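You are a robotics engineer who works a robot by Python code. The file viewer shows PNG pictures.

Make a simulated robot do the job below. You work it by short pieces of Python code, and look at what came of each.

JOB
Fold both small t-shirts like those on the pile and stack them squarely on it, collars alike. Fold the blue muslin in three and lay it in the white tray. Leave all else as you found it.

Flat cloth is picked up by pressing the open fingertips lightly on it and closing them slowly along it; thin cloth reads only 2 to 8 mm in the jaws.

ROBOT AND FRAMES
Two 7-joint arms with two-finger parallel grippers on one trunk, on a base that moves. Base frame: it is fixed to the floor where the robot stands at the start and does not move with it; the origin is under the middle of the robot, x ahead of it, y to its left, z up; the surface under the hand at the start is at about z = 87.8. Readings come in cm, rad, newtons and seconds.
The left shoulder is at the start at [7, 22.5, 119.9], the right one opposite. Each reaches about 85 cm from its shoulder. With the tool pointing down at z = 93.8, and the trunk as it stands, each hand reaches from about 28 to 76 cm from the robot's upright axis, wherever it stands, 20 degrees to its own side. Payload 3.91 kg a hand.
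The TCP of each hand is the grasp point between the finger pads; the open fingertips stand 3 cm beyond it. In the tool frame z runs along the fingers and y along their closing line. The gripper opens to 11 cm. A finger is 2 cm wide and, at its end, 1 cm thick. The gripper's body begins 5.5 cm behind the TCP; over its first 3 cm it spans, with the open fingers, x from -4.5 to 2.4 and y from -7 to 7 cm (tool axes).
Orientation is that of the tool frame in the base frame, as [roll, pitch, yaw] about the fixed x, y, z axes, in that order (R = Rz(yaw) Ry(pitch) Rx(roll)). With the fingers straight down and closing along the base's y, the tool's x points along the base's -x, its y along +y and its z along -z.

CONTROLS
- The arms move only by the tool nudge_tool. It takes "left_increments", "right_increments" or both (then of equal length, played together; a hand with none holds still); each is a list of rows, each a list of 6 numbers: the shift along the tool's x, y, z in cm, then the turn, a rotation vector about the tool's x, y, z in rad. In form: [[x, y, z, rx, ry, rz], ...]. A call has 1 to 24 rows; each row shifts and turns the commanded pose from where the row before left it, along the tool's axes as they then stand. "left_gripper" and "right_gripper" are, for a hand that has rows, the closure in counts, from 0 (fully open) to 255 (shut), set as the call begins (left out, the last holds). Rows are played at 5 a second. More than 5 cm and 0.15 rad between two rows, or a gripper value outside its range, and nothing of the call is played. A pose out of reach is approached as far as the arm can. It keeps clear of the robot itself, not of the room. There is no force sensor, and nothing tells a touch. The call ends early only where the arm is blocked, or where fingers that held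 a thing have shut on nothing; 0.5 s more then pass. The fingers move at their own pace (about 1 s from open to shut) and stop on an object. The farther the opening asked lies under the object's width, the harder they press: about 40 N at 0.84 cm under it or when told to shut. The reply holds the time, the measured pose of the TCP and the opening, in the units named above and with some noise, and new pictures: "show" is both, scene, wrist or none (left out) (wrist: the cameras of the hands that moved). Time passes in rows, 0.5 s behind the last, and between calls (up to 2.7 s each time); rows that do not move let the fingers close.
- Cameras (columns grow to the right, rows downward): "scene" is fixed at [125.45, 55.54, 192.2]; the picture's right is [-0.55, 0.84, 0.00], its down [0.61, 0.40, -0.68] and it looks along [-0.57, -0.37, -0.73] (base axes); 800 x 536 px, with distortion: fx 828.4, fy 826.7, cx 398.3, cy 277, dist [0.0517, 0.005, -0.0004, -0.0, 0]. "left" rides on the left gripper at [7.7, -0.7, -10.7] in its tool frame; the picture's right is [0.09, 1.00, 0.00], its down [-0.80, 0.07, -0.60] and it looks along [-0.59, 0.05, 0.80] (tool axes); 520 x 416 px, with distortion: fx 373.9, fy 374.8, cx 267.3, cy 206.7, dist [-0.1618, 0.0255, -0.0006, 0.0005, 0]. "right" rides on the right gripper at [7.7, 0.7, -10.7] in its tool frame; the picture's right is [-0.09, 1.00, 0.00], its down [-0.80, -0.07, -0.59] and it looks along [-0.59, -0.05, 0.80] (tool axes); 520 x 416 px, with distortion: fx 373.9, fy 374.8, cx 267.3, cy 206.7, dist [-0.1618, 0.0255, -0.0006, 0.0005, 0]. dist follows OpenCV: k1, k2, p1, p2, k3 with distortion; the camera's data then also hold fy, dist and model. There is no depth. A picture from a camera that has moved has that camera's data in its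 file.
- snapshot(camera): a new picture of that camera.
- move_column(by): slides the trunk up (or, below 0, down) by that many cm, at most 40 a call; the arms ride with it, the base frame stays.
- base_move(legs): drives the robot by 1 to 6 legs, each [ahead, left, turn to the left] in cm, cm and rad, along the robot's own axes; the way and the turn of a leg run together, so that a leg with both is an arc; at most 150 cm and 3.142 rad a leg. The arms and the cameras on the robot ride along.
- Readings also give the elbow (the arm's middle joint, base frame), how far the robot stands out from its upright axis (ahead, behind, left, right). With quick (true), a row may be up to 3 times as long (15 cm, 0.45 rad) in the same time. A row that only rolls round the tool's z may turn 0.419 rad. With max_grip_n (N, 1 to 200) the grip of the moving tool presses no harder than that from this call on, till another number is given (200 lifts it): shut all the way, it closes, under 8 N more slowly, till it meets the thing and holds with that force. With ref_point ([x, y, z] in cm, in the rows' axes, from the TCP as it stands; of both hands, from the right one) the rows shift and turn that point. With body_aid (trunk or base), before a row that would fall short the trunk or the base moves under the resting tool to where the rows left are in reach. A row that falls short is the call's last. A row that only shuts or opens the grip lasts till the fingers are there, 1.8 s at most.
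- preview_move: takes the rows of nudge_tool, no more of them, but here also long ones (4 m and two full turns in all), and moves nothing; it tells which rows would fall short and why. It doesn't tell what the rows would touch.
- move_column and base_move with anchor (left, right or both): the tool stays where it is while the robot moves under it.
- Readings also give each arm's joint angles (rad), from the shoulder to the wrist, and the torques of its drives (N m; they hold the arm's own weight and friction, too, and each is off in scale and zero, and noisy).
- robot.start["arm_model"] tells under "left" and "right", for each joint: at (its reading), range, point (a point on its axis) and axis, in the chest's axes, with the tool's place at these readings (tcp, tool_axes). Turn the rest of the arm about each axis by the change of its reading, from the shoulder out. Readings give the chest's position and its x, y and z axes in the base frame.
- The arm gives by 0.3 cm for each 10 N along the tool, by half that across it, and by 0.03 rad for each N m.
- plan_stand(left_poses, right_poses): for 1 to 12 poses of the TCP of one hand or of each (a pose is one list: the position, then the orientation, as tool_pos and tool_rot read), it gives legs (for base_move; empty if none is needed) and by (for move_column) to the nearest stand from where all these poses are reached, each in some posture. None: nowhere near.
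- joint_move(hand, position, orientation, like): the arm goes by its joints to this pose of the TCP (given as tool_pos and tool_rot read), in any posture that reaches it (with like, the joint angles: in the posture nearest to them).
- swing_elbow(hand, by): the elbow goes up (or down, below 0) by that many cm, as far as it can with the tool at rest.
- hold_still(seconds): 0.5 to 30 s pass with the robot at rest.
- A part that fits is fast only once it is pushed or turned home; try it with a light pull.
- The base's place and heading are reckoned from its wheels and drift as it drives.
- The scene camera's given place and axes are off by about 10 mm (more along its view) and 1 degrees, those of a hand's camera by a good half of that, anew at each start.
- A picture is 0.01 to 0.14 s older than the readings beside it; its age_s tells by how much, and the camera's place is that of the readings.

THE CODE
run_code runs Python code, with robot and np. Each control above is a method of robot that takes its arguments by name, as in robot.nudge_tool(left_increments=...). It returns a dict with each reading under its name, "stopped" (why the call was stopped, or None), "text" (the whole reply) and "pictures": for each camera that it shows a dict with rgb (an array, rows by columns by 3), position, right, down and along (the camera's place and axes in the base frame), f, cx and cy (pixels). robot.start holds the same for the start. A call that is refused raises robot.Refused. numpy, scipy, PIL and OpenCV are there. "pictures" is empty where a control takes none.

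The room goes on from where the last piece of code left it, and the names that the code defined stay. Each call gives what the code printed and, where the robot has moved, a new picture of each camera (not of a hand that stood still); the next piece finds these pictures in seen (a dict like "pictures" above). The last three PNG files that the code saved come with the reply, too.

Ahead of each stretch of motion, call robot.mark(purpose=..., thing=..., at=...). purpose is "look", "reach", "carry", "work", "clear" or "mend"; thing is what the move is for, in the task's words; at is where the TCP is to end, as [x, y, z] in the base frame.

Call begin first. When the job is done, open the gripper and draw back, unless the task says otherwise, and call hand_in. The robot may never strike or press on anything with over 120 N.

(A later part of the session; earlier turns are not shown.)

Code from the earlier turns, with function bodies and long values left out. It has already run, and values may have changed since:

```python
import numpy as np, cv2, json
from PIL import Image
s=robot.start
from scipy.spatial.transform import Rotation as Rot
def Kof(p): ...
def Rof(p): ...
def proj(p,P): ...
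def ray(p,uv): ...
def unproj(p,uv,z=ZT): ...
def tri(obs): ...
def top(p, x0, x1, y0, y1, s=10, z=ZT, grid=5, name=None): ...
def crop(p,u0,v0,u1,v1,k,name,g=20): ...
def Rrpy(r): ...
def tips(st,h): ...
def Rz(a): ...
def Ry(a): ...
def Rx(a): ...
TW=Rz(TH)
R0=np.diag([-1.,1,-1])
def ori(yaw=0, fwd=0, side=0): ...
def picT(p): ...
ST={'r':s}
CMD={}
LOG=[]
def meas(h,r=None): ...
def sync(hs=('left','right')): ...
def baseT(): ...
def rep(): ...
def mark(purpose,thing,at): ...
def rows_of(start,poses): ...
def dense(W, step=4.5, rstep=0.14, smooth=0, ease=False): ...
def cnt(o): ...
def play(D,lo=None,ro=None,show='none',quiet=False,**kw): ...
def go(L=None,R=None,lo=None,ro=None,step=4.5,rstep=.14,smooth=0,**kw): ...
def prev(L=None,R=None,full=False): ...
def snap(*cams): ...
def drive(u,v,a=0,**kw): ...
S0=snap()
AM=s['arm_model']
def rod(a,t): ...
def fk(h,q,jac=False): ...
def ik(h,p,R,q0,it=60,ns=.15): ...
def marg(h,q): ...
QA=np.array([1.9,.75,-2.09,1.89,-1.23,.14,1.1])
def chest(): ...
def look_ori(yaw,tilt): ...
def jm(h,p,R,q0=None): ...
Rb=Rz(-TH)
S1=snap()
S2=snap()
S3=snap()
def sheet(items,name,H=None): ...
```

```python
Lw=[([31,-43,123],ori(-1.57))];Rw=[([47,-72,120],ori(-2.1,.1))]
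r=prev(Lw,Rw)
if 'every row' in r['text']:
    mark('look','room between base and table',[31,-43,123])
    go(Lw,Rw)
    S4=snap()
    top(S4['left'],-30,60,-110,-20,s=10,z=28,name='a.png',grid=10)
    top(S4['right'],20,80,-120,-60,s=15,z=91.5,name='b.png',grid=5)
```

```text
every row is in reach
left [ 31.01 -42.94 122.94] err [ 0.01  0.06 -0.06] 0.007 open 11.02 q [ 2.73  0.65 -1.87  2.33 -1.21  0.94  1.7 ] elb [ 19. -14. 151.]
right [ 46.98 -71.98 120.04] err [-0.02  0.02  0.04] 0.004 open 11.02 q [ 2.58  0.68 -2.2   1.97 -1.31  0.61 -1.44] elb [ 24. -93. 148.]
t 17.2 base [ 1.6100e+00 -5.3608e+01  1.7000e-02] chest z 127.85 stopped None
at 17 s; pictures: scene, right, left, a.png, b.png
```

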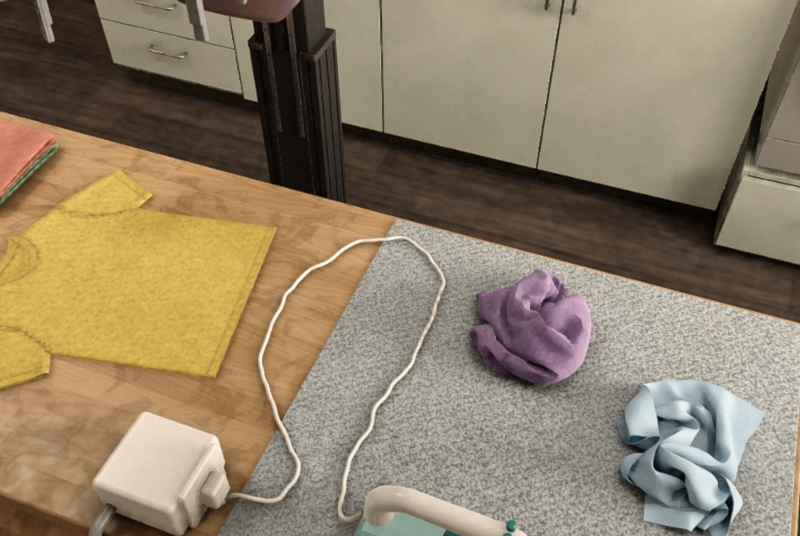

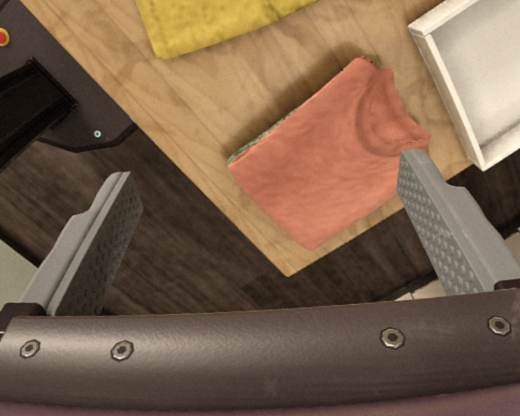

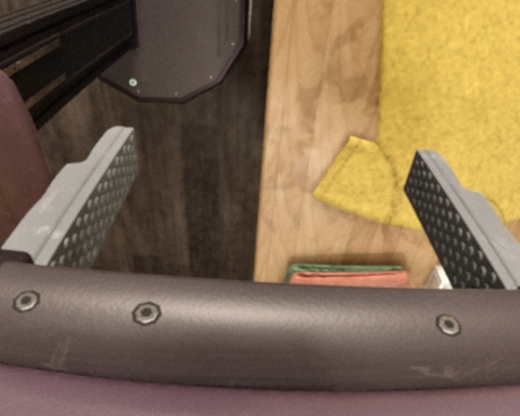

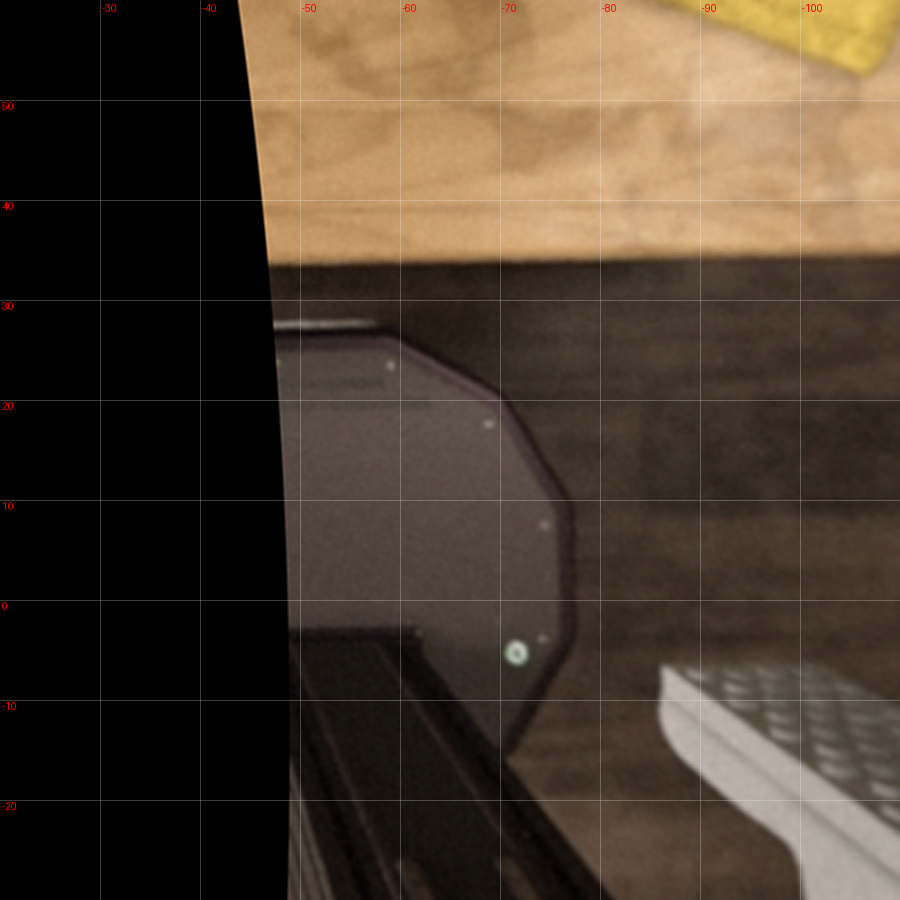

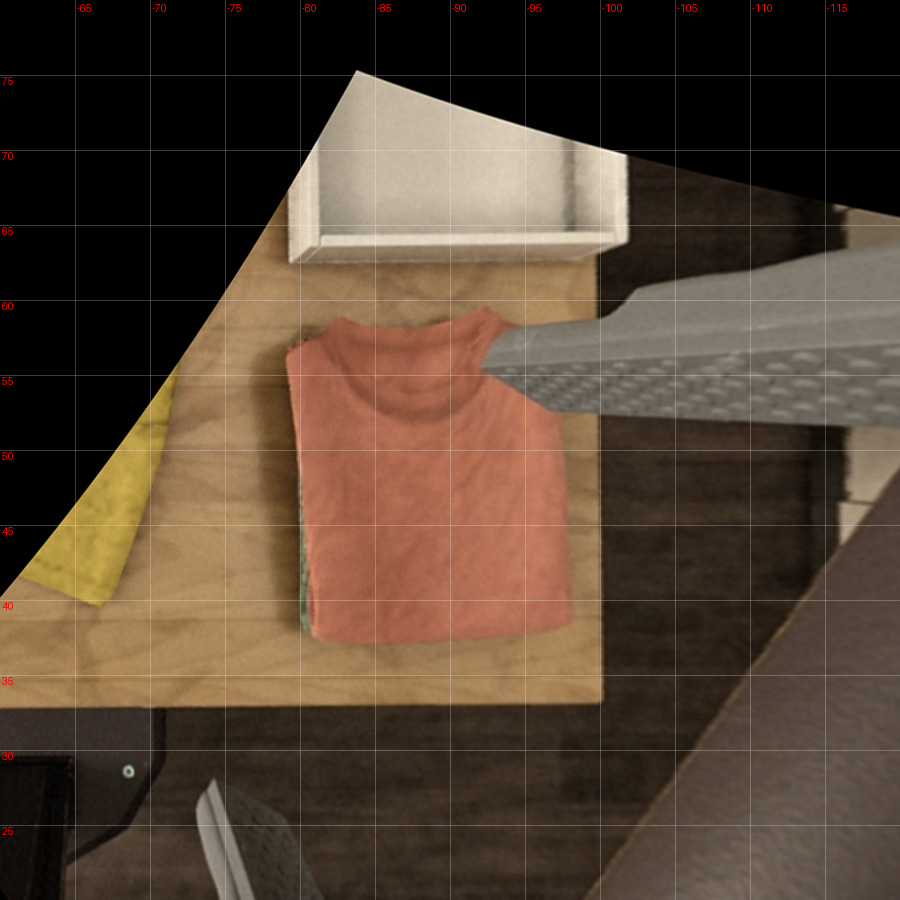

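```python
from scipy.optimize import least_squares
def handmask(h,op=11):
    m=np.full((416,520),255,np.uint8)
    if h=='right':
        P=[[(0,298),(20,298),(68,210),(85,205),(110,167),(133,167),(147,208),(103,312),(440,290),(392,192),(397,145),(425,143),(452,180),(470,182),(520,255),(520,416),(0,416)]]
    else:
        P=[[(0,240),(62,160),(85,155),(110,122),(138,122),(142,165),(95,268),(445,284),(400,188),(415,146),(440,148),(468,184),(485,188),(520,228),(520,416),(0,416)]]
    cv2.fillPoly(m,[np.array(p,np.int32) for p in P],0); return cv2.erode(m,np.ones((7,7),np.uint8))
def rect(p,box,sc,z):
    g=cv2.cvtColor(top(p,*box,s=sc,z=z),cv2.COLOR_RGB2GRAY).astype(np.float32)
    q=dict(p); m=handmask(p['cam']) if p['cam']!='scene' else np.full((536,800),255,np.uint8)
    q['rgb']=m; M=top(q,*box,s=sc,z=z)>250
    g=np.log(g+10); return cv2.GaussianBlur(g,(0,0),.8)-cv2.GaussianBlur(g,(0,0),6),M
def matches(a,b,box=(30,104,-106,60),sc=5,z=87.6,w=20,sr=20,th=.62,stride=20,ok=None):
    A,Ma=rect(a,box,sc,z);B,Mb=rect(b,box,sc,z);out=[]
    for r in range(w,A.shape[0]-w,stride):
        for c in range(w,A.shape[1]-w,stride):
            X=np.array([box[1]-(r+.5)/sc,box[3]-(c+.5)/sc,z])
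            if ok is not None and not ok(X): continue
            if not Ma[r-w:r+w+1,c-w:c+w+1].all(): continue
            r0,c0=max(0,r-w-sr),max(0,c-w-sr)
            S=B[r0:r+w+sr+1,c0:c+w+sr+1]
            if not Mb[r,c]: continue
            cc=cv2.matchTemplate(S,A[r-w:r+w+1,c-w:c+w+1],cv2.TM_CCOEFF_NORMED)
            i,j=np.unravel_index(cc.argmax(),cc.shape)
            if cc[i,j]<th or i in(0,cc.shape[0]-1) or j in(0,cc.shape[1]-1): continue
            c2=cc.copy();c2[max(0,i-4):i+5,max(0,j-4):j+5]=-1
            if c2.max()>cc[i,j]-.12: continue
            rb,cb=r0+i+w,c0+j+w
            if not Mb[rb-w:rb+w+1,cb-w:cb+w+1].all(): continue
            di=.5*(cc[i-1,j]-cc[i+1,j])/(cc[i-1,j]-2*cc[i,j]+cc[i+1,j]);dj=.5*(cc[i,j-1]-cc[i,j+1])/(cc[i,j-1]-2*cc[i,j]+cc[i,j+1])
            Y=np.array([box[1]-(rb+di+.5)/sc,box[3]-(cb+dj+.5)/sc,z])
            out.append((proj(a,X)[0],proj(b,Y)[0],X))
    return out
def ok0(X):
    u,v=X[:2]
    if u<36 or u>98 or v<-76 or v>54: return False
    if 2<v<57 and u<80 and not(u>62 and v<29) and not (v>30 and u<44): return False
    if u>77 and v>-38: return False
    if -28<v<-8 or -4<v<6: return False
    return True
V=[(S0['scene'],0),(S0['left'],0),(S0['right'],0),(S1['left'],0),(S1['right'],0),(S2['right'],0),(S3['left'],1),(S3['right'],1),(S4['left'],1),(S4['right'],1)]
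MM=[]
for i in range(len(V)):
    for j in range(i+1,len(V)):
        m=matches(V[i][0],V[j][0],ok=ok0,w=15,stride=12,th=.55)
        if m: print(i,j,len(m),end=' | ')
        MM+=[(i,j,a,b,X) for a,b,X in m]
crop(S4['right'],90,140,170,230,8,'t1.png',10);crop(S4['right'],375,130,455,220,8,'t2.png',10);sheet(['t1.png','t2.png'],'a.png')
crop(S3['left'],90,110,170,200,8,'t1.png',10);crop(S3['left'],385,130,465,220,8,'t2.png',10);sheet(['t1.png','t2.png'],'b.png')
```

```text
0 1 2 | 0 2 20 | 0 3 100 | 0 4 44 | 0 5 197 | 0 6 183 | 0 7 13 | 0 8 80 | 0 9 15 | 2 3 11 | 2 4 24 | 3 4 27 | 3 5 23 | 3 6 25 | 4 5 12 | 4 6 6 | 4 8 1 | 5 6 111 | 5 7 33 | 5 8 98 | 5 9 16 | 6 7 30 | 6 8 41 | 6 9 9 | 7 8 5 | 7 9 4 | 8 9 20 |
at 17 s; pictures: t1.png, t2.png, b.png
```

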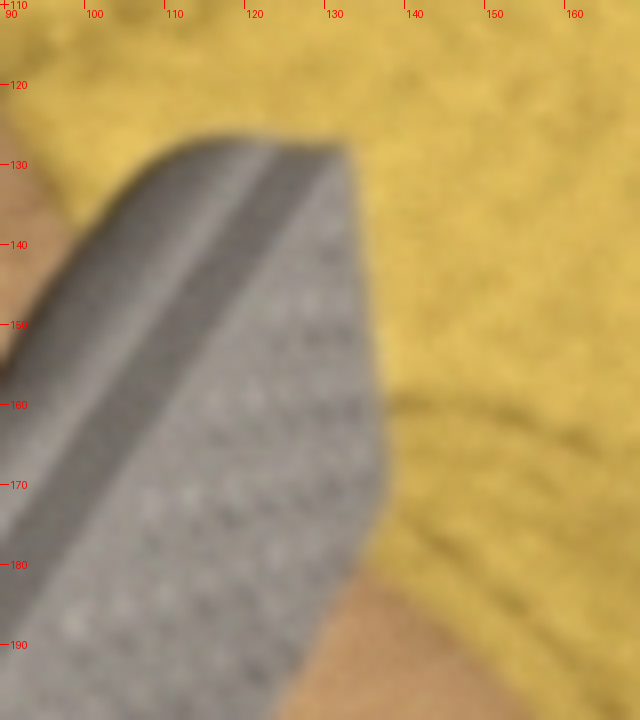

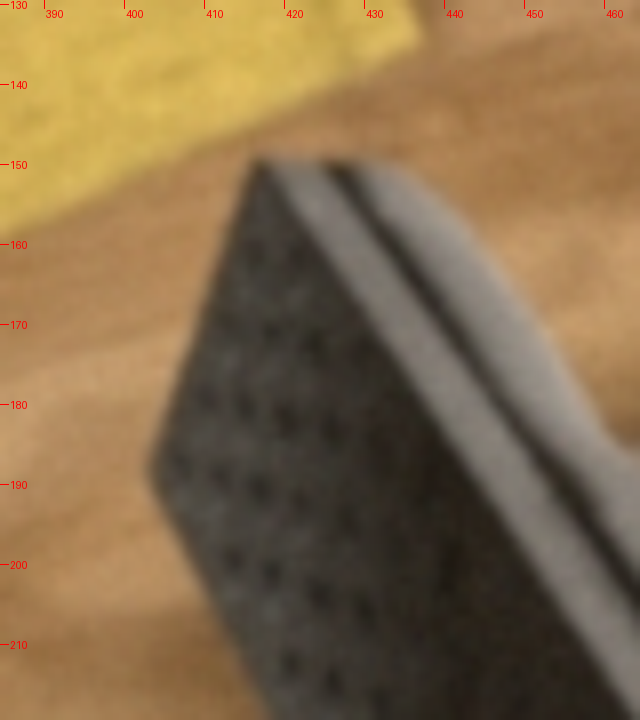

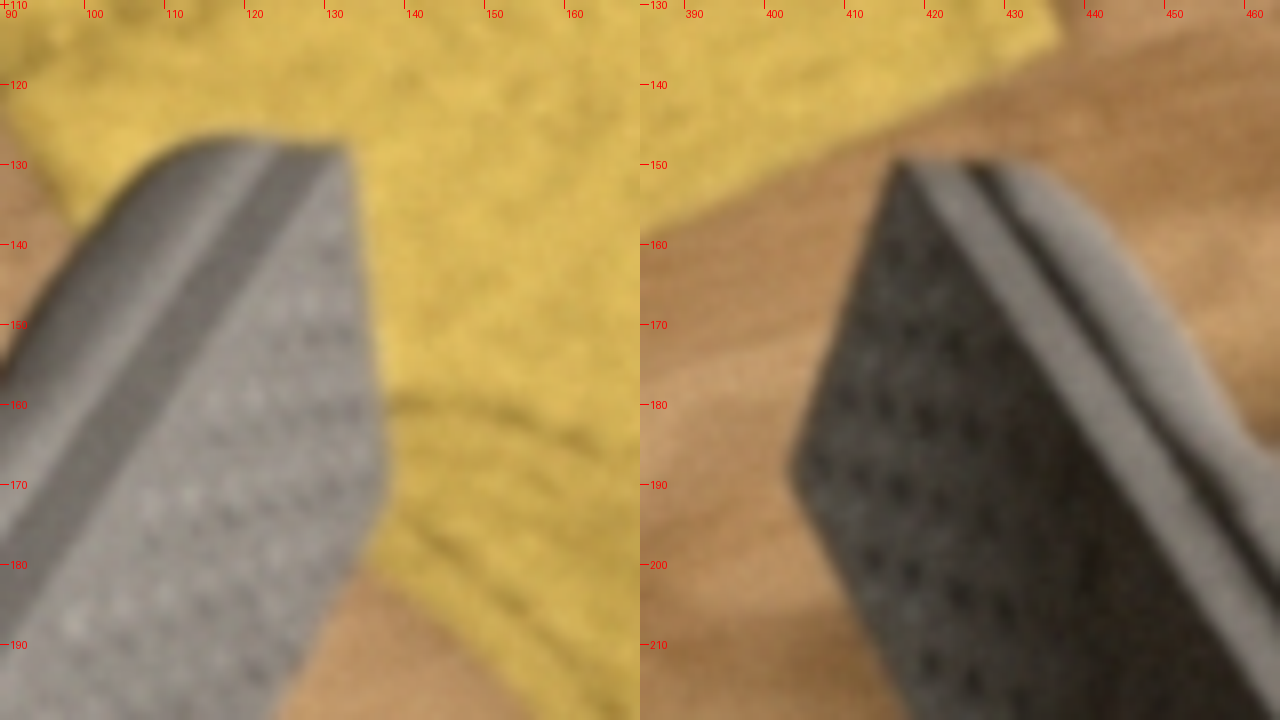

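```python
def adj(p,d,off=None):
    q=dict(p);R=Rof(p)  # rows: cam axes
    q['position']=p['position']+R.T@d[:3]; R2=Rot.from_rotvec(d[3:6]).as_matrix()@R
    if off is not None:
        c=np.array([50,-50,0.]);Z=Rz(off[2]);q['position']=Z@(q['position']-c)+c+np.array([off[0],off[1],0]);R2=R2@Z.T
    q['right'],q['down'],q['along']=R2; return q
TIPS={'left':[(133,127.3),(138.3,170),(416.3,149.3),(403,188.5)],'right':[(129.7,171.5),(142.5,209),(401,150.5),(396,189.5)]}
TP=np.array([[1,-5.5,3],[-1,-5.5,3],[1,5.5,3],[-1,5.5,3.]])
from matplotlib.path import Path as MP
```

```text
Traceback (most recent call last):
  File "code13", line 10, in <module>
    from matplotlib.path import Path as MP
ModuleNotFoundError: No module named 'matplotlib'
at 17 s; pictures: none, as the robot has not moved
```

```python
YP=np.array([(42,-32),(75,-26),(81,-52),(90,-56),(74,-72),(60,-75),(39,-68),(46,-57)],np.float32)
def kind(X): return 1 if X[1]>-13 else (2 if cv2.pointPolygonTest(YP,(float(X[0]),float(X[1])),False)>0 else 0)
groups={}
for i,j,a,b,X in MM: groups.setdefault((i,j),[]).append((a,b,kind(X)))
G={k:(np.array([x[0] for x in v]),np.array([x[1] for x in v]),np.array([x[2] for x in v])) for k,v in groups.items()}
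ci={'left':0,'right':6,'scene':12}
def cams(x): return [adj(p,x[ci[p['cam']]:ci[p['cam']]+6],x[18:21] if st else None) for p,st in V]
def res(x,det=False):
    C=cams(x);r=[]
    for (i,j),(a,b,k) in G.items():
        z=x[21:24][k];e=(unproj(C[i],a,z)-unproj(C[j],b,z))[:,:2]
        r.append(e.ravel()/.1*min(1,(25/len(a))**.5))
        if det: print(i,j,len(a),np.median(e,0).round(2),np.median(np.abs(e),0).round(2))
    for h,i in(('left',1),('right',2)):
        p,R=V[i][0]['pose'][h]; P=TP.copy();P[:,0]*=x[24];e=proj(C[i],p+P@R.T)-TIPS[h]; r.append(e.ravel()/1.2)
        if det: print(h,e.round(1).tolist())
    t0=tips(s,'left')@TW;t1=tips(s,'right')@TW
    e=proj(C[0],np.r_[t0,t1])-np.array([(617.5,285.5),(700,321),(422.5,105),(490,130.5)]);r.append(e.ravel()/1.2)
    if det: print('scene tips',e.round(1).tolist())
    r.append(x[:12]/np.tile([.5,.5,.5,.01,.01,.01],2)*.5);r.append(x[12:18]/np.array([1,1,2,.017,.017,.017])*.5)
    r.append([(x[22]-87.8)/.5,(x[23]-x[21]-.35)/.2,(x[24]-1)/.1])
    return np.concatenate(r)
x0=np.r_[np.zeros(21),87.5,87.8,87.9,1]
f=least_squares(res,x0,loss='soft_l1');X_=f.x;res(X_,True);print(X_.round(3))
```

```text
0 1 2 [ 0.08 -0.02] [0.08 0.02]
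0 2 20 [0.   0.02] [0.01 0.03]
0 3 100 [-0.   -0.01] [0.02 0.02]
0 4 44 [0.01 0.01] [0.03 0.02]
0 5 197 [-0. -0.] [0.02 0.02]
0 6 183 [-0.01  0.01] [0.02 0.03]
0 7 13 [ 0.03 -0.02] [0.1  0.12]
0 8 80 [-0.02 -0.01] [0.08 0.03]
0 9 15 [0.06 0.03] [0.06 0.08]
2 3 11 [ 0.01 -0.01] [0.02 0.01]
2 4 24 [ 0.03 -0.02] [0.03 0.02]
3 4 27 [-0.02  0.01] [0.03 0.01]
3 5 23 [ 0. -0.] [0.02 0.03]
3 6 25 [-0.01 -0.03] [0.01 0.03]
4 5 12 [-0.06  0.01] [0.06 0.05]
4 6 6 [ 0.01 -0.05] [0.01 0.05]
4 8 1 [-0.01  0.27] [0.01 0.27]
5 6 111 [-0.01  0.03] [0.02 0.03]
5 7 33 [-0.01  0.03] [0.04 0.12]
5 8 98 [0.01 0.  ] [0.03 0.03]
5 9 16 [0.02 0.02] [0.04 0.13]
6 7 30 [-0. -0.] [0.03 0.03]
6 8 41 [-0.02 -0.02] [0.03 0.03]
6 9 9 [0.   0.02] [0.03 0.06]
7 8 5 [0.01 0.13] [0.06 0.13]
7 9 4 [-0.01  0.03] [0.02 0.08]
8 9 20 [-0.03  0.05] [0.06 0.05]
left [[2.8, 0.2], [2.7, 0.5], [-1.4, -1.7], [-1.4, -0.9]]
right [[3.4, 2.3], [3.0, 1.5], [-3.4, 2.0], [-3.1, 2.5]]
scene tips [[2.8, -3.4], [2.2, -3.3], [3.4, -2.1], [2.1, -1.9]]
[-3.6500e-01 -6.6000e-02  7.6500e-01  1.0000e-03 -0.0000e+00 -8.0000e-03
  1.3200e-01 -6.4900e-01  9.0000e-03 -9.0000e-03  0.0000e+00 -2.0000e-03
 -3.2800e-01 -1.1000e-01  2.3570e+00  6.0000e-03  4.0000e-03  3.0000e-03
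 -1.4200e-01 -5.7800e-01 -7.0000e-03  8.7820e+01  8.8117e+01  8.8090e+01
  9.6500e-01]
at 17 s; pictures: none, as the robot has not moved
```

```python
CAL={c:X_[i:i+6].copy() for c,i in ci.items()}
CV=cams(X_); REF=[CV[0],CV[5],CV[6],CV[7],CV[8],CV[9],CV[3],CV[4]]
SCENE=CV[0]
c_=np.array([50,-50,0.]);Z_=Rz(X_[20])
WR=Z_@TW.T; Wt=-Z_@c_+c_+np.array([X_[18],X_[19],0])   # world = WR@base+Wt
def meas(h,r=None):
    r=r or ST['r']; return WR@np.array(r[h+'_tool_pos'],float)+Wt,WR@Rrpy(r[h+'_tool_rot'])
def baseT():
    x,y,a=ST['r']['robot x, y, heading']; p=WR@np.array([x,y,0])+Wt; return np.array([p[0],p[1],a+np.arctan2(WR[1,0],WR[0,0])])
def chest():
    r=ST['r']; return WR@np.array(r['chest position'])+Wt,WR@np.array(r['chest axes']).T
def mark(purpose,thing,at): robot.mark(purpose=purpose,thing=thing,at=[round(float(v),1) for v in WR.T@(np.array(at,float)-Wt)])
def picW(p,c):
    q=dict(p);q['cam']=c
    if c=='scene':
        for k in('position','right','down','along'): q[k]=SCENE[k]
        return q
    q['position']=WR@np.array(p['position'])+Wt
    for k in('right','down','along'): q[k]=WR@np.array(p[k],float)
    return adj(q,CAL[c])
def snap(*cams):
    o={}
    for c in cams or('scene','left','right'):
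        r=robot.snapshot(camera=c); o[c]=picW(r['pictures'][c],c); o[c]['pose']={h:meas(h) for h in('left','right')}
    LOG.append(o); return o
def jm(h,p,R,q0=None):
    c,C=chest(); q0=QA if q0 is None else q0; best=None
    for q7 in(0,-2,2):
        qq=np.array(q0,float);qq[6]=q7
        q,e=ik(h,C.T@(np.array(p,float)-c),C.T@R,qq,it=100,ns=.5)
        if best is None or e<best[1]-.05: best=(q,e)
    r=robot.joint_move(hand=h,position=[float(v) for v in WR.T@(np.array(p,float)-Wt)],orientation=[float(v) for v in Rot.from_matrix(WR.T@R).as_euler('xyz')],like=[float(v) for v in best[0]])
    ST['r']=r; CMD[h]=(np.array(p,float),R); rep(); return r
def rep():
    r=ST['r']
    for h in('left','right'):
        p,R=meas(h); e=p-CMD[h][0]; er=np.linalg.norm(Rot.from_matrix(R@CMD[h][1].T).as_rotvec())
        print(h,'tcp',p.round(2),'tip',(p+3*R[:,2]).round(2),'err',e.round(2),round(er,3),'open',r[h+'_opening'],'q',np.round(r[h+'_joint angles'],2))
    print('t',r['clock'],'base',baseT().round(3),'chest z',r['chest position'][2],'stopped',r['stopped'])
np.set_printoptions(suppress=True,linewidth=160)
def woodmask(p,uv,w=6):
    u,v=int(round(uv[0])),int(round(uv[1]));a=p['rgb'][max(0,v-w):v+w+1,max(0,u-w):u+w+1]
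    if a.size==0: return False
    h=cv2.cvtColor(a,cv2.COLOR_RGB2HSV).reshape(-1,3).astype(float)
    return np.mean((h[:,0]>10)&(h[:,0]<20)&(h[:,1]>60))>.97 or (np.mean(h[:,1]<50)>.97 and h[:,2].std()>10 and h[:,2].mean()>110)
def register(S,apply=True):
    global WR,Wt
    A=[];B=[]
    for c in('left','right'):
        if c not in S: continue
        for ref in REF:
            for z,box in((87.8,(32,102,-104,-14)),(88.1,(33,100,-12,57))):
                for a,b,X in matches(S[c],ref,box=box,z=z,w=15,stride=12,th=.6,sr=15):
                    if woodmask(S[c],a) and woodmask(ref,b): A.append(X[:2]);B.append(unproj(ref,b,z)[0,:2])
    A=np.array(A);B=np.array(B)
    if len(A)<6: print('too few matches',len(A)); return
    M,inl=cv2.estimateAffinePartial2D(A,B,method=cv2.RANSAC,ransacReprojThreshold=.25);inl=inl.ravel()>0
    A,B=A[inl],B[inl];ca,cb=A.mean(0),B.mean(0);a_,b_=A-ca,B-cb
    ang=np.arctan2((a_[:,0]*b_[:,1]-a_[:,1]*b_[:,0]).sum(),(a_*b_).sum()+ .1**2/.01**2)
    print('register: n',inl.sum(),'of',len(inl),'at',ca.round(0),'spread',A.std(0).round(0),'shift',(cb-ca).round(2),'turn',round(ang,4))
    if apply and inl.sum()>=6:
        Z=Rz(ang);t=np.r_[cb,0]-Z@np.r_[ca,0];WR=Z@WR;Wt=Z@Wt+t
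        for h in CMD: CMD[h]=(Z@CMD[h][0]+t,Z@CMD[h][1])
        for c in('left','right'):
            if c in S:
                S[c]['position']=Z@S[c]['position']+t
                for k in('right','down','along'): S[c][k]=Z@S[c][k]
sync();rep()
S5=snap();register(S5,False)
top(CV[6],30,100,-85,-15,s=14,z=88.1,name='a.png')
top(CV[5],30,100,-85,-15,s=14,z=88.1,name='b.png')
for nm,o in dict(nearleft=[(CV[7],(163,81.5)),(CV[9],(231.5,166)),(CV[0],(53,134))],collarR=[(CV[7],(288.5,200)),(CV[9],(431,134))],collarL=[(CV[7],(314.5,147)),(CV[9],(393,69))]).items(): print(nm,tri(o))
top(CV[7],30,110,-110,-70,s=12,z=91.5,name='t1.png');top(CV[9],30,110,-110,-70,s=12,z=91.5,name='t2.png');sheet(['t1.png','t2.png'],'c.png')
Image.open('a.png').save('a.png');Image.open('b.png').save('b.png');Image.open('c.png').save('c.png')
```

```text
left tcp [ 30.92 -43.37 122.94] tip [ 30.94 -43.38 119.94] err [0. 0. 0.] 0.0 open 11.02 q [ 2.73  0.65 -1.87  2.33 -1.21  0.94  1.7 ]
right tcp [ 46.68 -72.54 120.04] tip [ 46.98 -72.53 117.06] err [0. 0. 0.] 0.0 open 11.02 q [ 2.58  0.68 -2.2   1.97 -1.31  0.61 -1.44]
t 17.2 base [  1.442 -53.828   0.01 ] chest z 127.85 stopped None
register: n 292 of 310 at [ 42. -69.] spread [ 6. 10.] shift [0.02 0.01] turn -0.0004
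nearleft (array([ 38.08393956, -80.73447762,  91.45507401]), [0.2844090919497895, 0.32337097237786266, 0.12831529607837608])
collarR (array([ 59.85487763, -92.61552195,  90.74507587]), [0.0710856338886295, 0.071085633888612])
collarL (array([ 59.63362948, -83.2449424 ,  89.51147364]), [0.05056299226085928, 0.05056299226087719])
at 17 s; pictures: a.png, b.png, c.png
```

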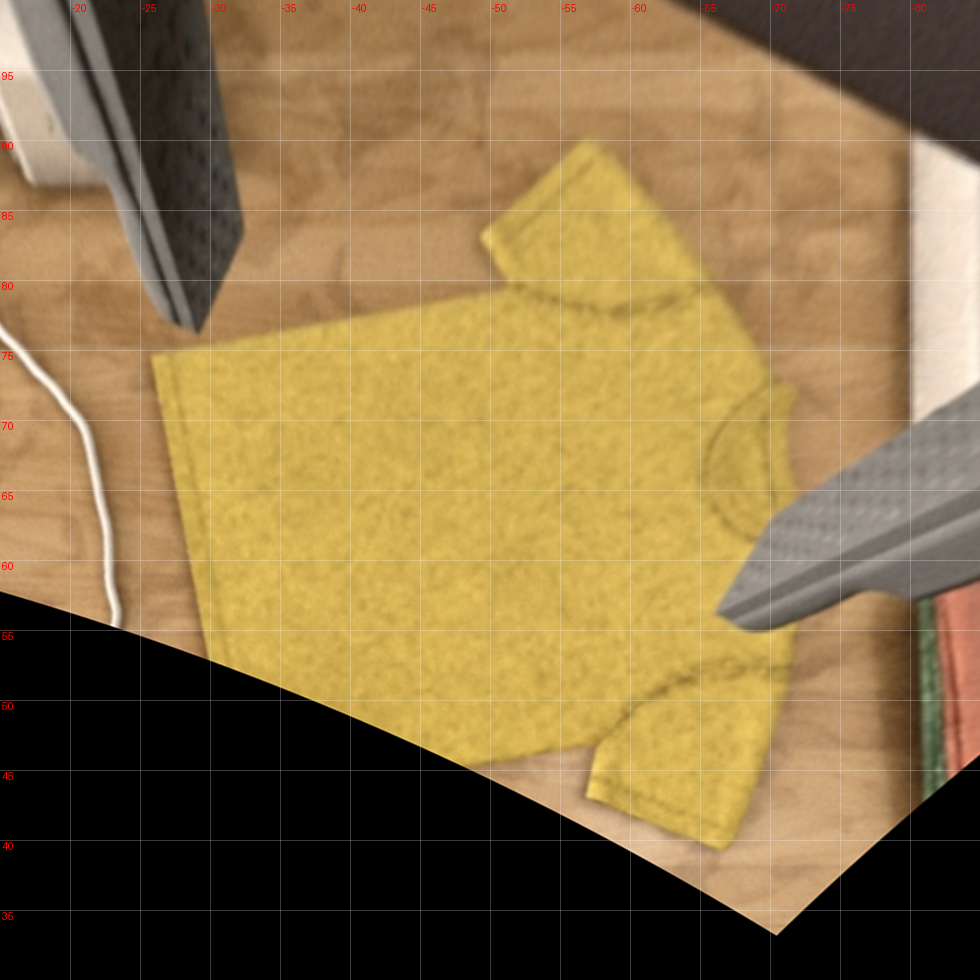

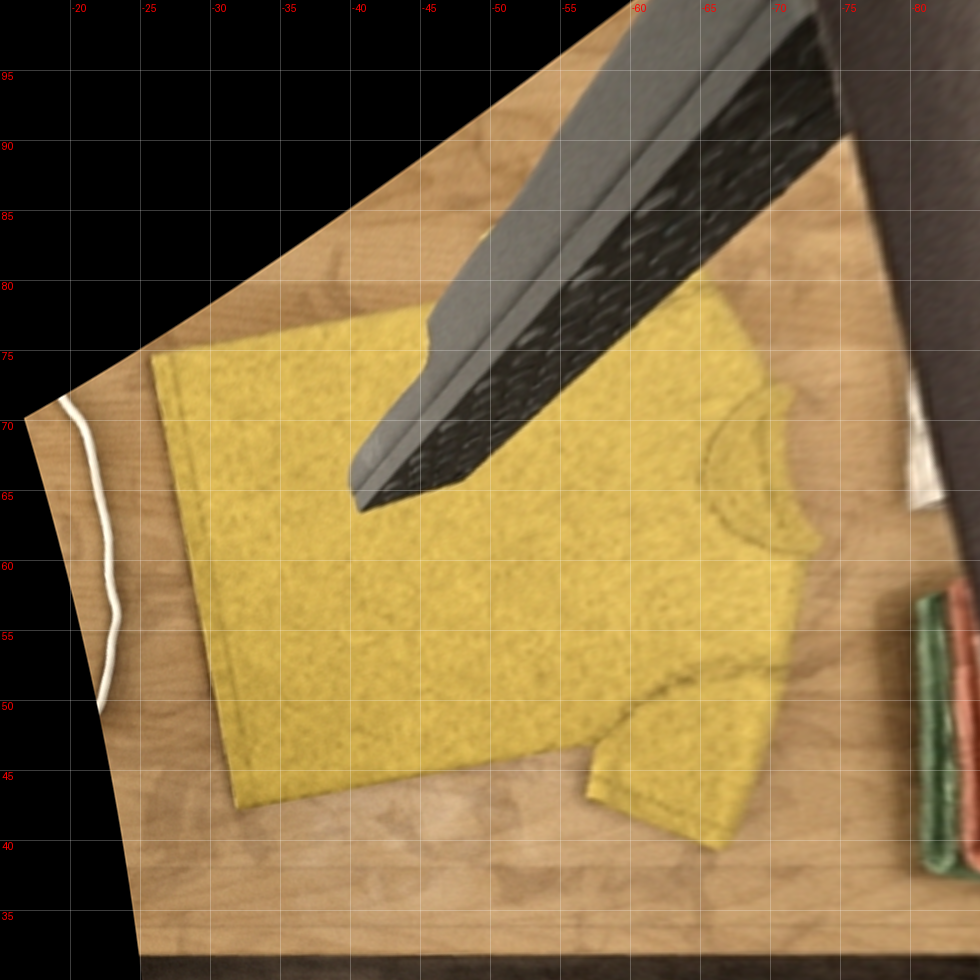

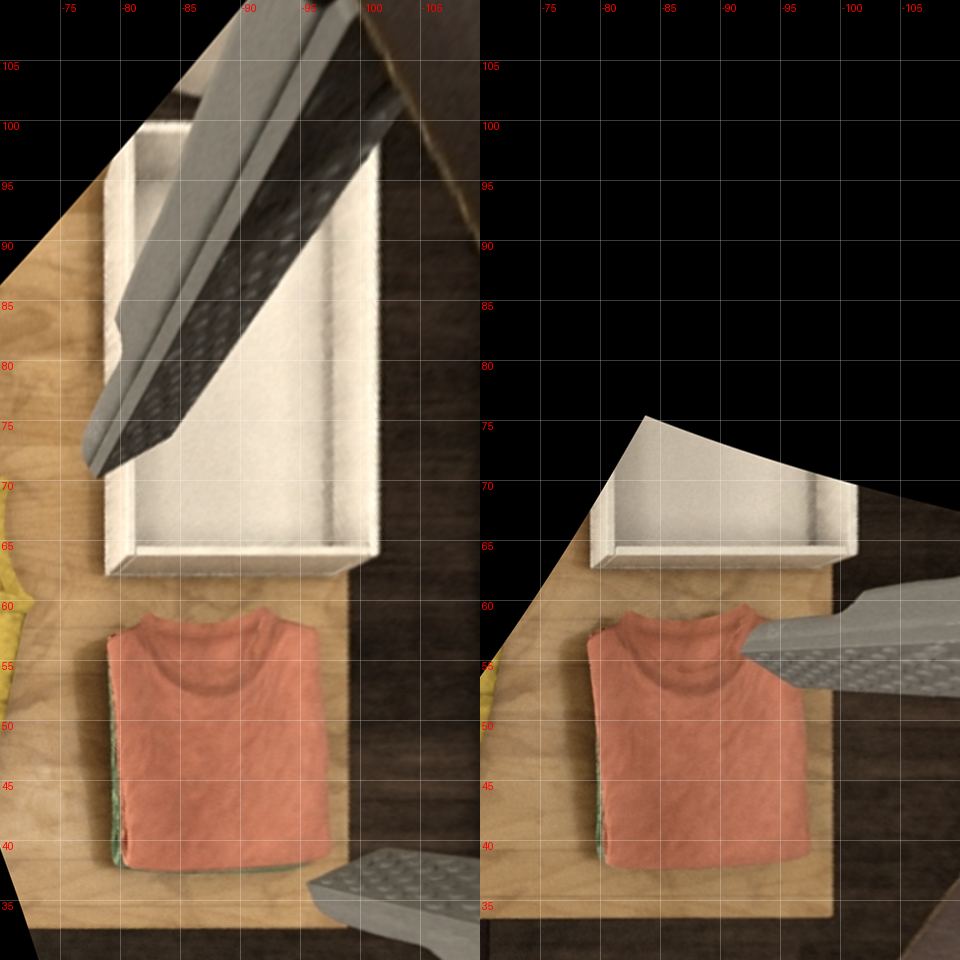

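```python
PI=np.pi
def tp(p,R): return (np.array(p,float)-3*R[:,2],R)     # fingertip point -> TCP pose
def lean(yaw,a): return Rz(yaw)@Ry(a)@R0                # a>0: tips lean to the camera's side
def chk(h,poses,base,cz,q=None,show=True):
    out=[];C=Rz(base[2]);c=np.array([base[0],base[1],cz])+C@[.3,.2,0]
    for p,R in poses:
        pl,Rl=C.T@(np.array(p)-c),C.T@R
        if q is None:
            best=None
            for q7 in(0,-2,2):
                qq=QA.copy();qq[6]=q7;qq,e=ik(h,pl,Rl,qq,it=60,ns=.5)
                if best is None or e<best[1]-.05: best=(qq,e)
            q,e=best
        else: q,e=ik(h,pl,Rl,q,it=40,ns=.5)
        l=AM[h]['lim'];m=np.minimum(q-l[:,0],l[:,1]-q)
        out.append(f'{m.min():.2f}(j{m.argmin()+1})' if e<.3 else f'X{e:.0f}(j{m.argmin()+1})')
    if show: print(h,' '.join(out))
    return out
ya=.183
for cz in(118,122,127.8):
  for b in((8.5,-54,-.4),(8.5,-60,-.3)):
    print(cz,b)
    chk('left',[tp([79.5,-63.2,88],lean(ya-PI,a)) for a in(.4,.3,.2,.15,.1)],b,cz)
    chk('right',[tp([51.5,-68.4,z],lean(ya-PI,0)) for z in(88,100,110)],b,cz)
  print('lay')
  for h,v in(('left',-37.5),('right',-65.5)):
    yw=-PI/2
    chk(h,[tp([u,v,z],ori(yw,f)) for u,z,f in((60,126,.6),(82,126,1.0),(82,122,1.0),(70,112,.7),(55,100,.4),(39,89,0))],(8.5,-52,0),cz)
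```

```text
118 (8.5, -54, -0.4)
left 0.25(j5) 0.24(j5) 0.24(j5) 0.26(j5) 0.12(j3)
right 0.38(j5) 0.38(j5) 0.36(j5)
118 (8.5, -60, -0.3)
left 0.27(j5) 0.26(j5) 0.25(j5) 0.26(j5) 0.17(j3)
right 0.38(j5) 0.39(j5) 0.37(j5)
lay
left 0.14(j5) 0.34(j5) 0.36(j5) 0.28(j5) 0.25(j5) 0.07(j4)
right 0.15(j5) 0.39(j5) 0.40(j5) 0.29(j5) 0.27(j5) 0.08(j4)
122 (8.5, -54, -0.4)
left 0.27(j5) 0.25(j5) 0.25(j5) 0.30(j5) 0.11(j3)
right 0.37(j5) 0.38(j5) 0.37(j5)
122 (8.5, -60, -0.3)
left 0.29(j5) 0.27(j5) 0.26(j5) 0.28(j5) 0.16(j3)
right 0.37(j5) 0.39(j5) 0.38(j5)
lay
left 0.16(j5) 0.37(j5) 0.38(j5) 0.30(j5) 0.27(j5) 0.12(j4)
right 0.17(j5) 0.41(j5) 0.43(j5) 0.31(j5) 0.29(j5) 0.13(j4)
127.8 (8.5, -54, -0.4)
left 0.31(j5) 0.27(j5) 0.33(j5) 0.17(j3) X2(j3)
right 0.35(j5) 0.38(j5) 0.38(j5)
127.8 (8.5, -60, -0.3)
left 0.34(j5) 0.29(j5) 0.28(j5) 0.26(j3) 0.02(j3)
right 0.35(j5) 0.38(j5) 0.39(j5)
lay
left 0.19(j5) 0.42(j5) 0.44(j5) 0.32(j5) 0.30(j5) 0.23(j4)
right 0.20(j5) 0.46(j5) 0.49(j5) 0.34(j5) 0.31(j5) 0.24(j4)
at 17 s; pictures: none, as the robot has not moved
```

```python
mark('reach','yellow t-shirt shoulders',[79,-63,96])
drive(8.2,-55,-.38)
RL=lean(ya-PI,.25);RR=lean(ya-PI,0)
Lw=[([58,-56,112],lean(-2.5,.15)),tp([78.5,-63.2,95],RL)];Rw=[([46,-74,110],lean(-2.75,0)),tp([51.5,-68.4,95],RR)]
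r=prev(Lw,Rw)
if 'every row' in r['text']:
    go(Lw,Rw,lo=4,ro=4,smooth=2)
    S6=snap();register(S6)
    top(S6['left'],60,95,-80,-45,s=20,z=88.1,name='t1.png');top(S6['right'],35,70,-85,-50,s=20,z=88.1,name='t2.png');sheet(['t1.png','t2.png'],'a.png')
```

```text
left tcp [ 39.63 -56.63 122.92] tip [ 39.63 -56.64 119.92] err [0. 0. 0.] 0.0 open 11.02 q [ 2.73  0.65 -1.87  2.33 -1.22  0.94  1.7 ]
right tcp [ 42.9  -89.6  119.99] tip [ 43.19 -89.71 117.01] err [0. 0. 0.] 0.0 open 11.02 q [ 2.58  0.68 -2.2   1.97 -1.31  0.61 -1.44]
t 19.3 base [  8.201 -55.315  -0.383] chest z 127.85 stopped None
every row is in reach
left tcp [ 77.75 -63.35  97.8 ] tip [ 78.49 -63.23  94.89] err [-0.02 -0.02 -0.11] 0.005 open 4.05 q [ 1.75  0.22 -2.19  0.94 -1.12  0.23 -0.22]
right tcp [ 51.55 -68.43  98.  ] tip [ 51.56 -68.44  95.  ] err [ 0.05 -0.03  0.  ] 0.005 open 3.98 q [ 1.92  0.   -2.09  1.59 -1.04  0.33 -0.56]
t 22.6 base [  8.211 -55.317  -0.383] chest z 127.8 stopped None
too few matches 0
at 23 s; pictures: scene, right, left, t1.png, t2.png, a.png
```

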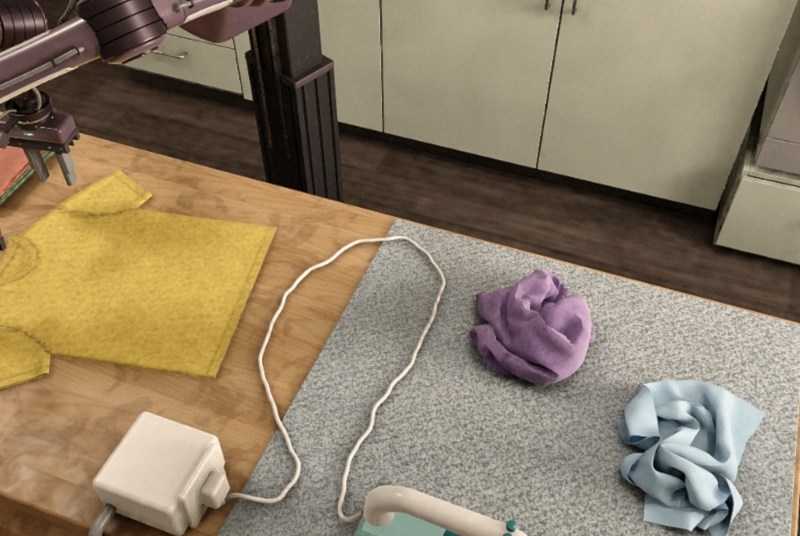

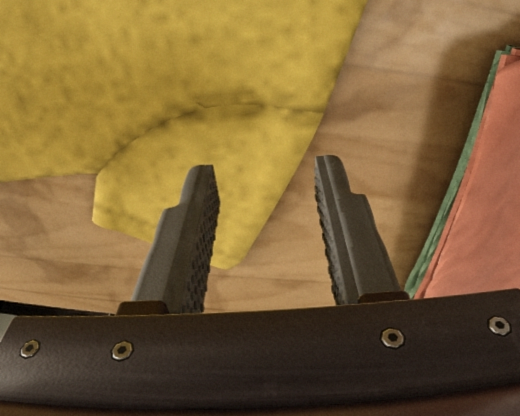

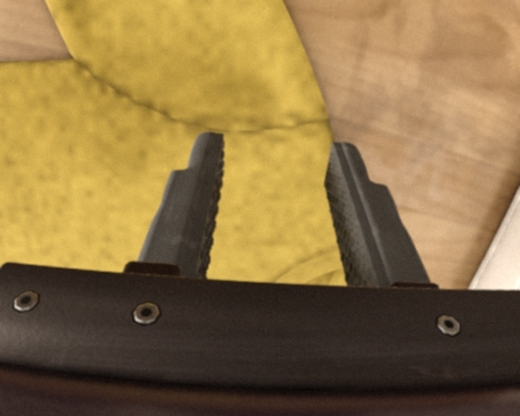

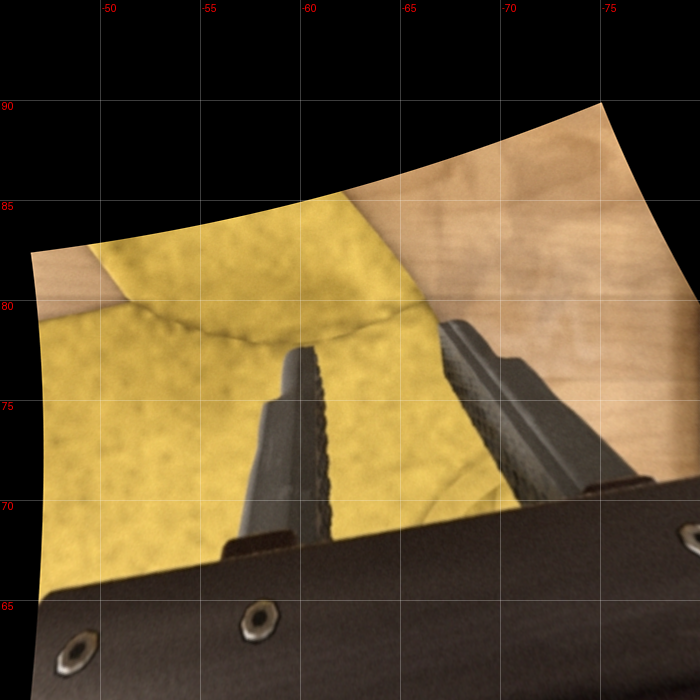

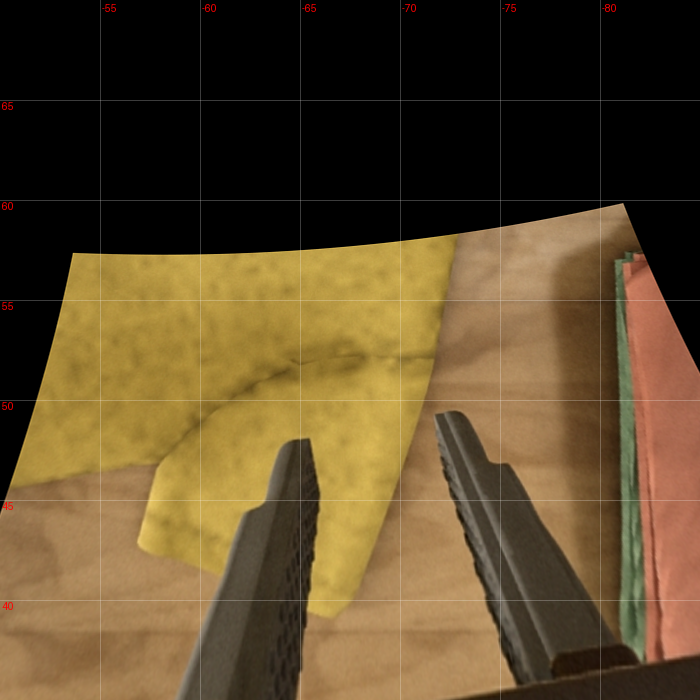

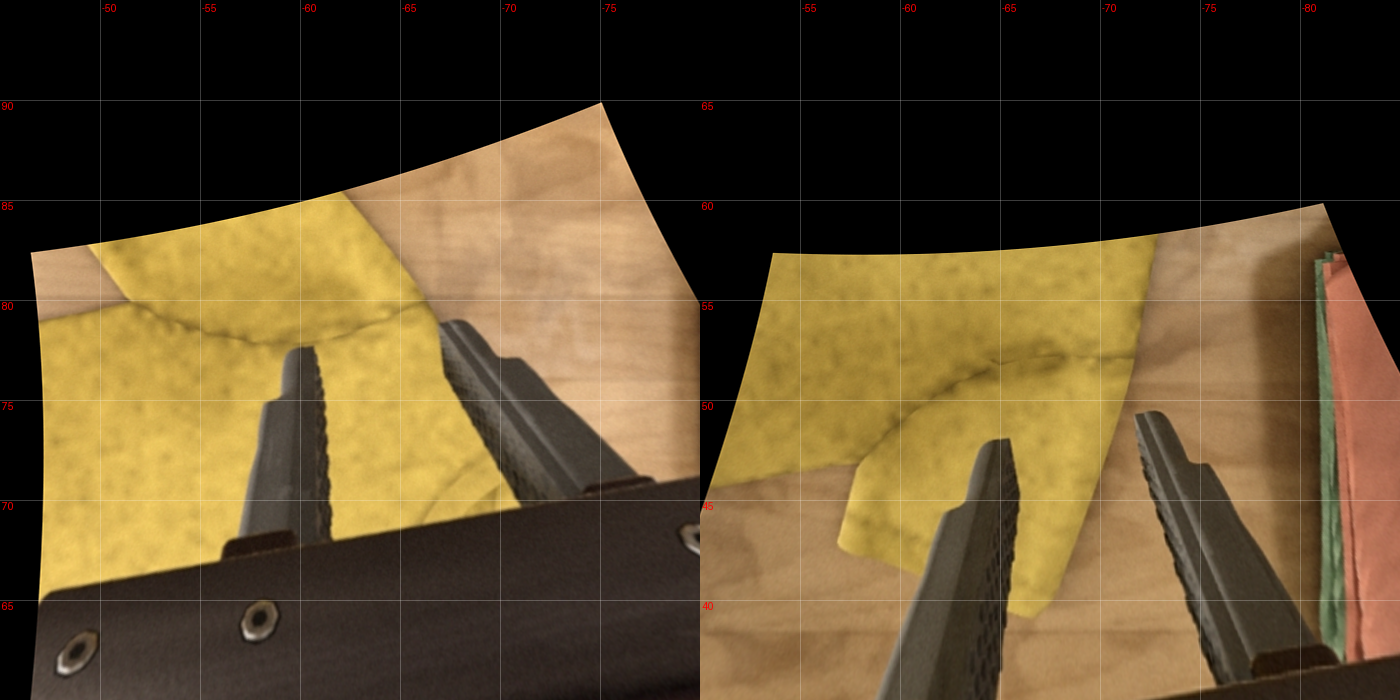

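```python
go([tp([80.2,-63.1,89.4],RL),tp([80.2,-63.1,88.15],RL)],[tp([51.5,-68.6,89.2],RR),tp([51.5,-68.6,87.9],RR)],step=[2.5,.6])
print(ST['r']['left_joint torques'],ST['r']['right_joint torques'])
```

```text
left tcp [ 79.55 -63.31  91.12] tip [ 80.29 -63.18  88.22] err [ 0.07 -0.07  0.06] 0.006 open 4.05 q [ 1.55  0.12 -2.19  0.66 -1.05  0.22 -0.32]
right tcp [ 51.52 -68.67  90.99] tip [ 51.53 -68.67  87.99] err [ 0.02 -0.07  0.09] 0.004 open 3.98 q [ 1.77 -0.04 -2.18  1.5  -0.96  0.23 -0.59]
t 24.0 base [  8.211 -55.317  -0.383] chest z 127.92 stopped None
[21.03, 0.26, 3.39, -4.03, 0.0, -0.1, 0.04] [15.42, 2.09, 5.44, -2.1, -0.1, -0.12, -0.26]
at 24 s; pictures: scene, right, left
```

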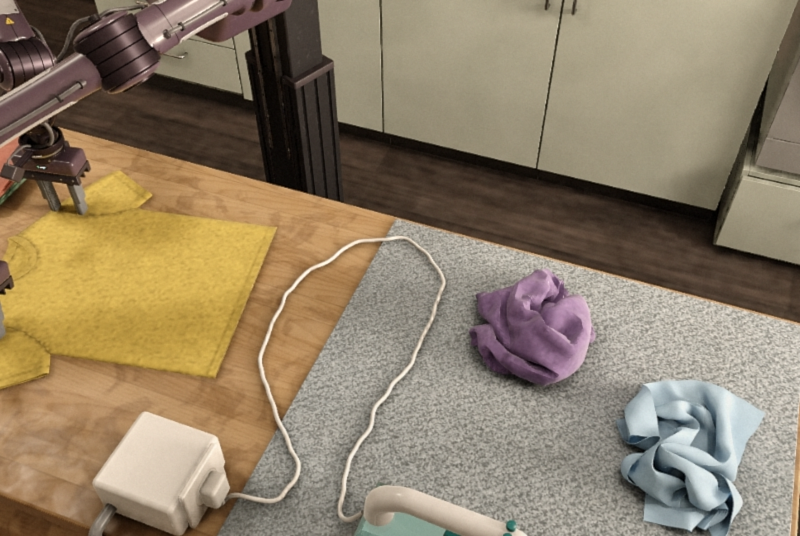

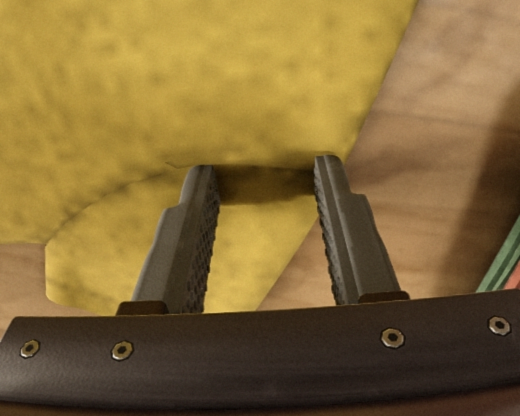

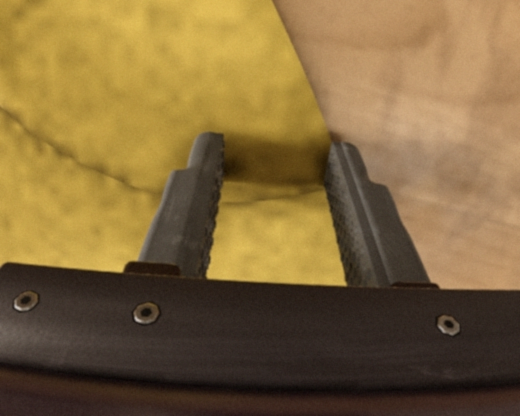

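```python
def force(h,tau0):
    c,C=chest();q=np.array(ST['r'][h+'_joint angles']);J=fk(h,q,True)[2][:3]*.30
    return (C@np.linalg.lstsq(J[:,:4].T,-(np.array(ST['r'][h+'_joint torques'])-tau0)[:4],rcond=None)[0]).round(1)
def tq(): return {h:np.array(ST['r'][h+'_joint torques']) for h in('left','right')}
def dz(l=None,r=None,**kw):
    return go([CMD['left'][0]+[0,0,l]] if l is not None else None,[CMD['right'][0]+[0,0,r]] if r is not None else None,**kw)
T0=tq();dz(-.2,-.2)
print(force('left',T0['left']),force('right',T0['right']),tq())
```

```text
left tcp [ 79.55 -63.32  91.09] tip [ 80.3  -63.19  88.19] err [ 0.08 -0.08  0.23] 0.007 open 4.05 q [ 1.55  0.11 -2.19  0.64 -1.05  0.22 -0.33]
right tcp [ 51.54 -68.65  90.95] tip [ 51.55 -68.65  87.95] err [ 0.04 -0.05  0.25] 0.006 open 3.98 q [ 1.77 -0.04 -2.18  1.5  -0.96  0.23 -0.59]
t 24.5 base [  8.211 -55.317  -0.383] chest z 127.93 stopped None
[ 1.3 -0.2  2.9] [-1.4 -1.3  4.6] {'left': array([18.79,  0.  ,  3.03, -3.13, -0.08,  0.14, -0.01]), 'right': array([14.29,  1.  ,  4.62, -2.05,  0.07, -0.05, -0.2 ])}
at 25 s; pictures: scene
```

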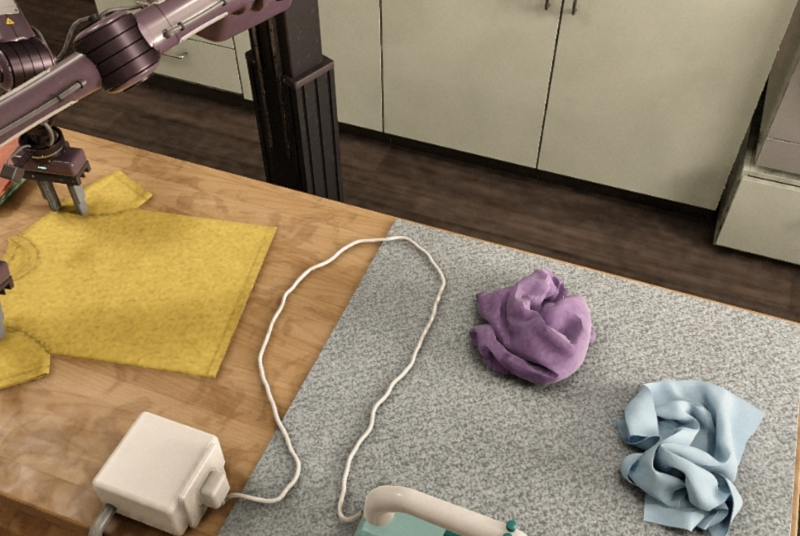

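```python
def grip(lo=None,ro=None,n=1,**kw):
    D={h:[CMD[h]]*n for h,o in(('left',lo),('right',ro)) if o is not None}
    return play(D,lo,ro,**kw)
grip(0,0,max_grip_n=6)
```

```text
left tcp [ 79.61 -63.29  91.09] tip [ 80.33 -63.16  88.18] err [ 0.14 -0.06  0.23] 0.003 open 0.41 q [ 1.54  0.1  -2.2   0.61 -1.06  0.25 -0.34]
right tcp [ 51.58 -68.64  90.96] tip [ 51.59 -68.63  87.96] err [ 0.08 -0.04  0.26] 0.006 open 0.41 q [ 1.77 -0.04 -2.18  1.5  -0.96  0.23 -0.59]
t 28.6 base [  8.213 -55.307  -0.383] chest z 127.92 stopped None
at 29 s; pictures: scene, right, left
```

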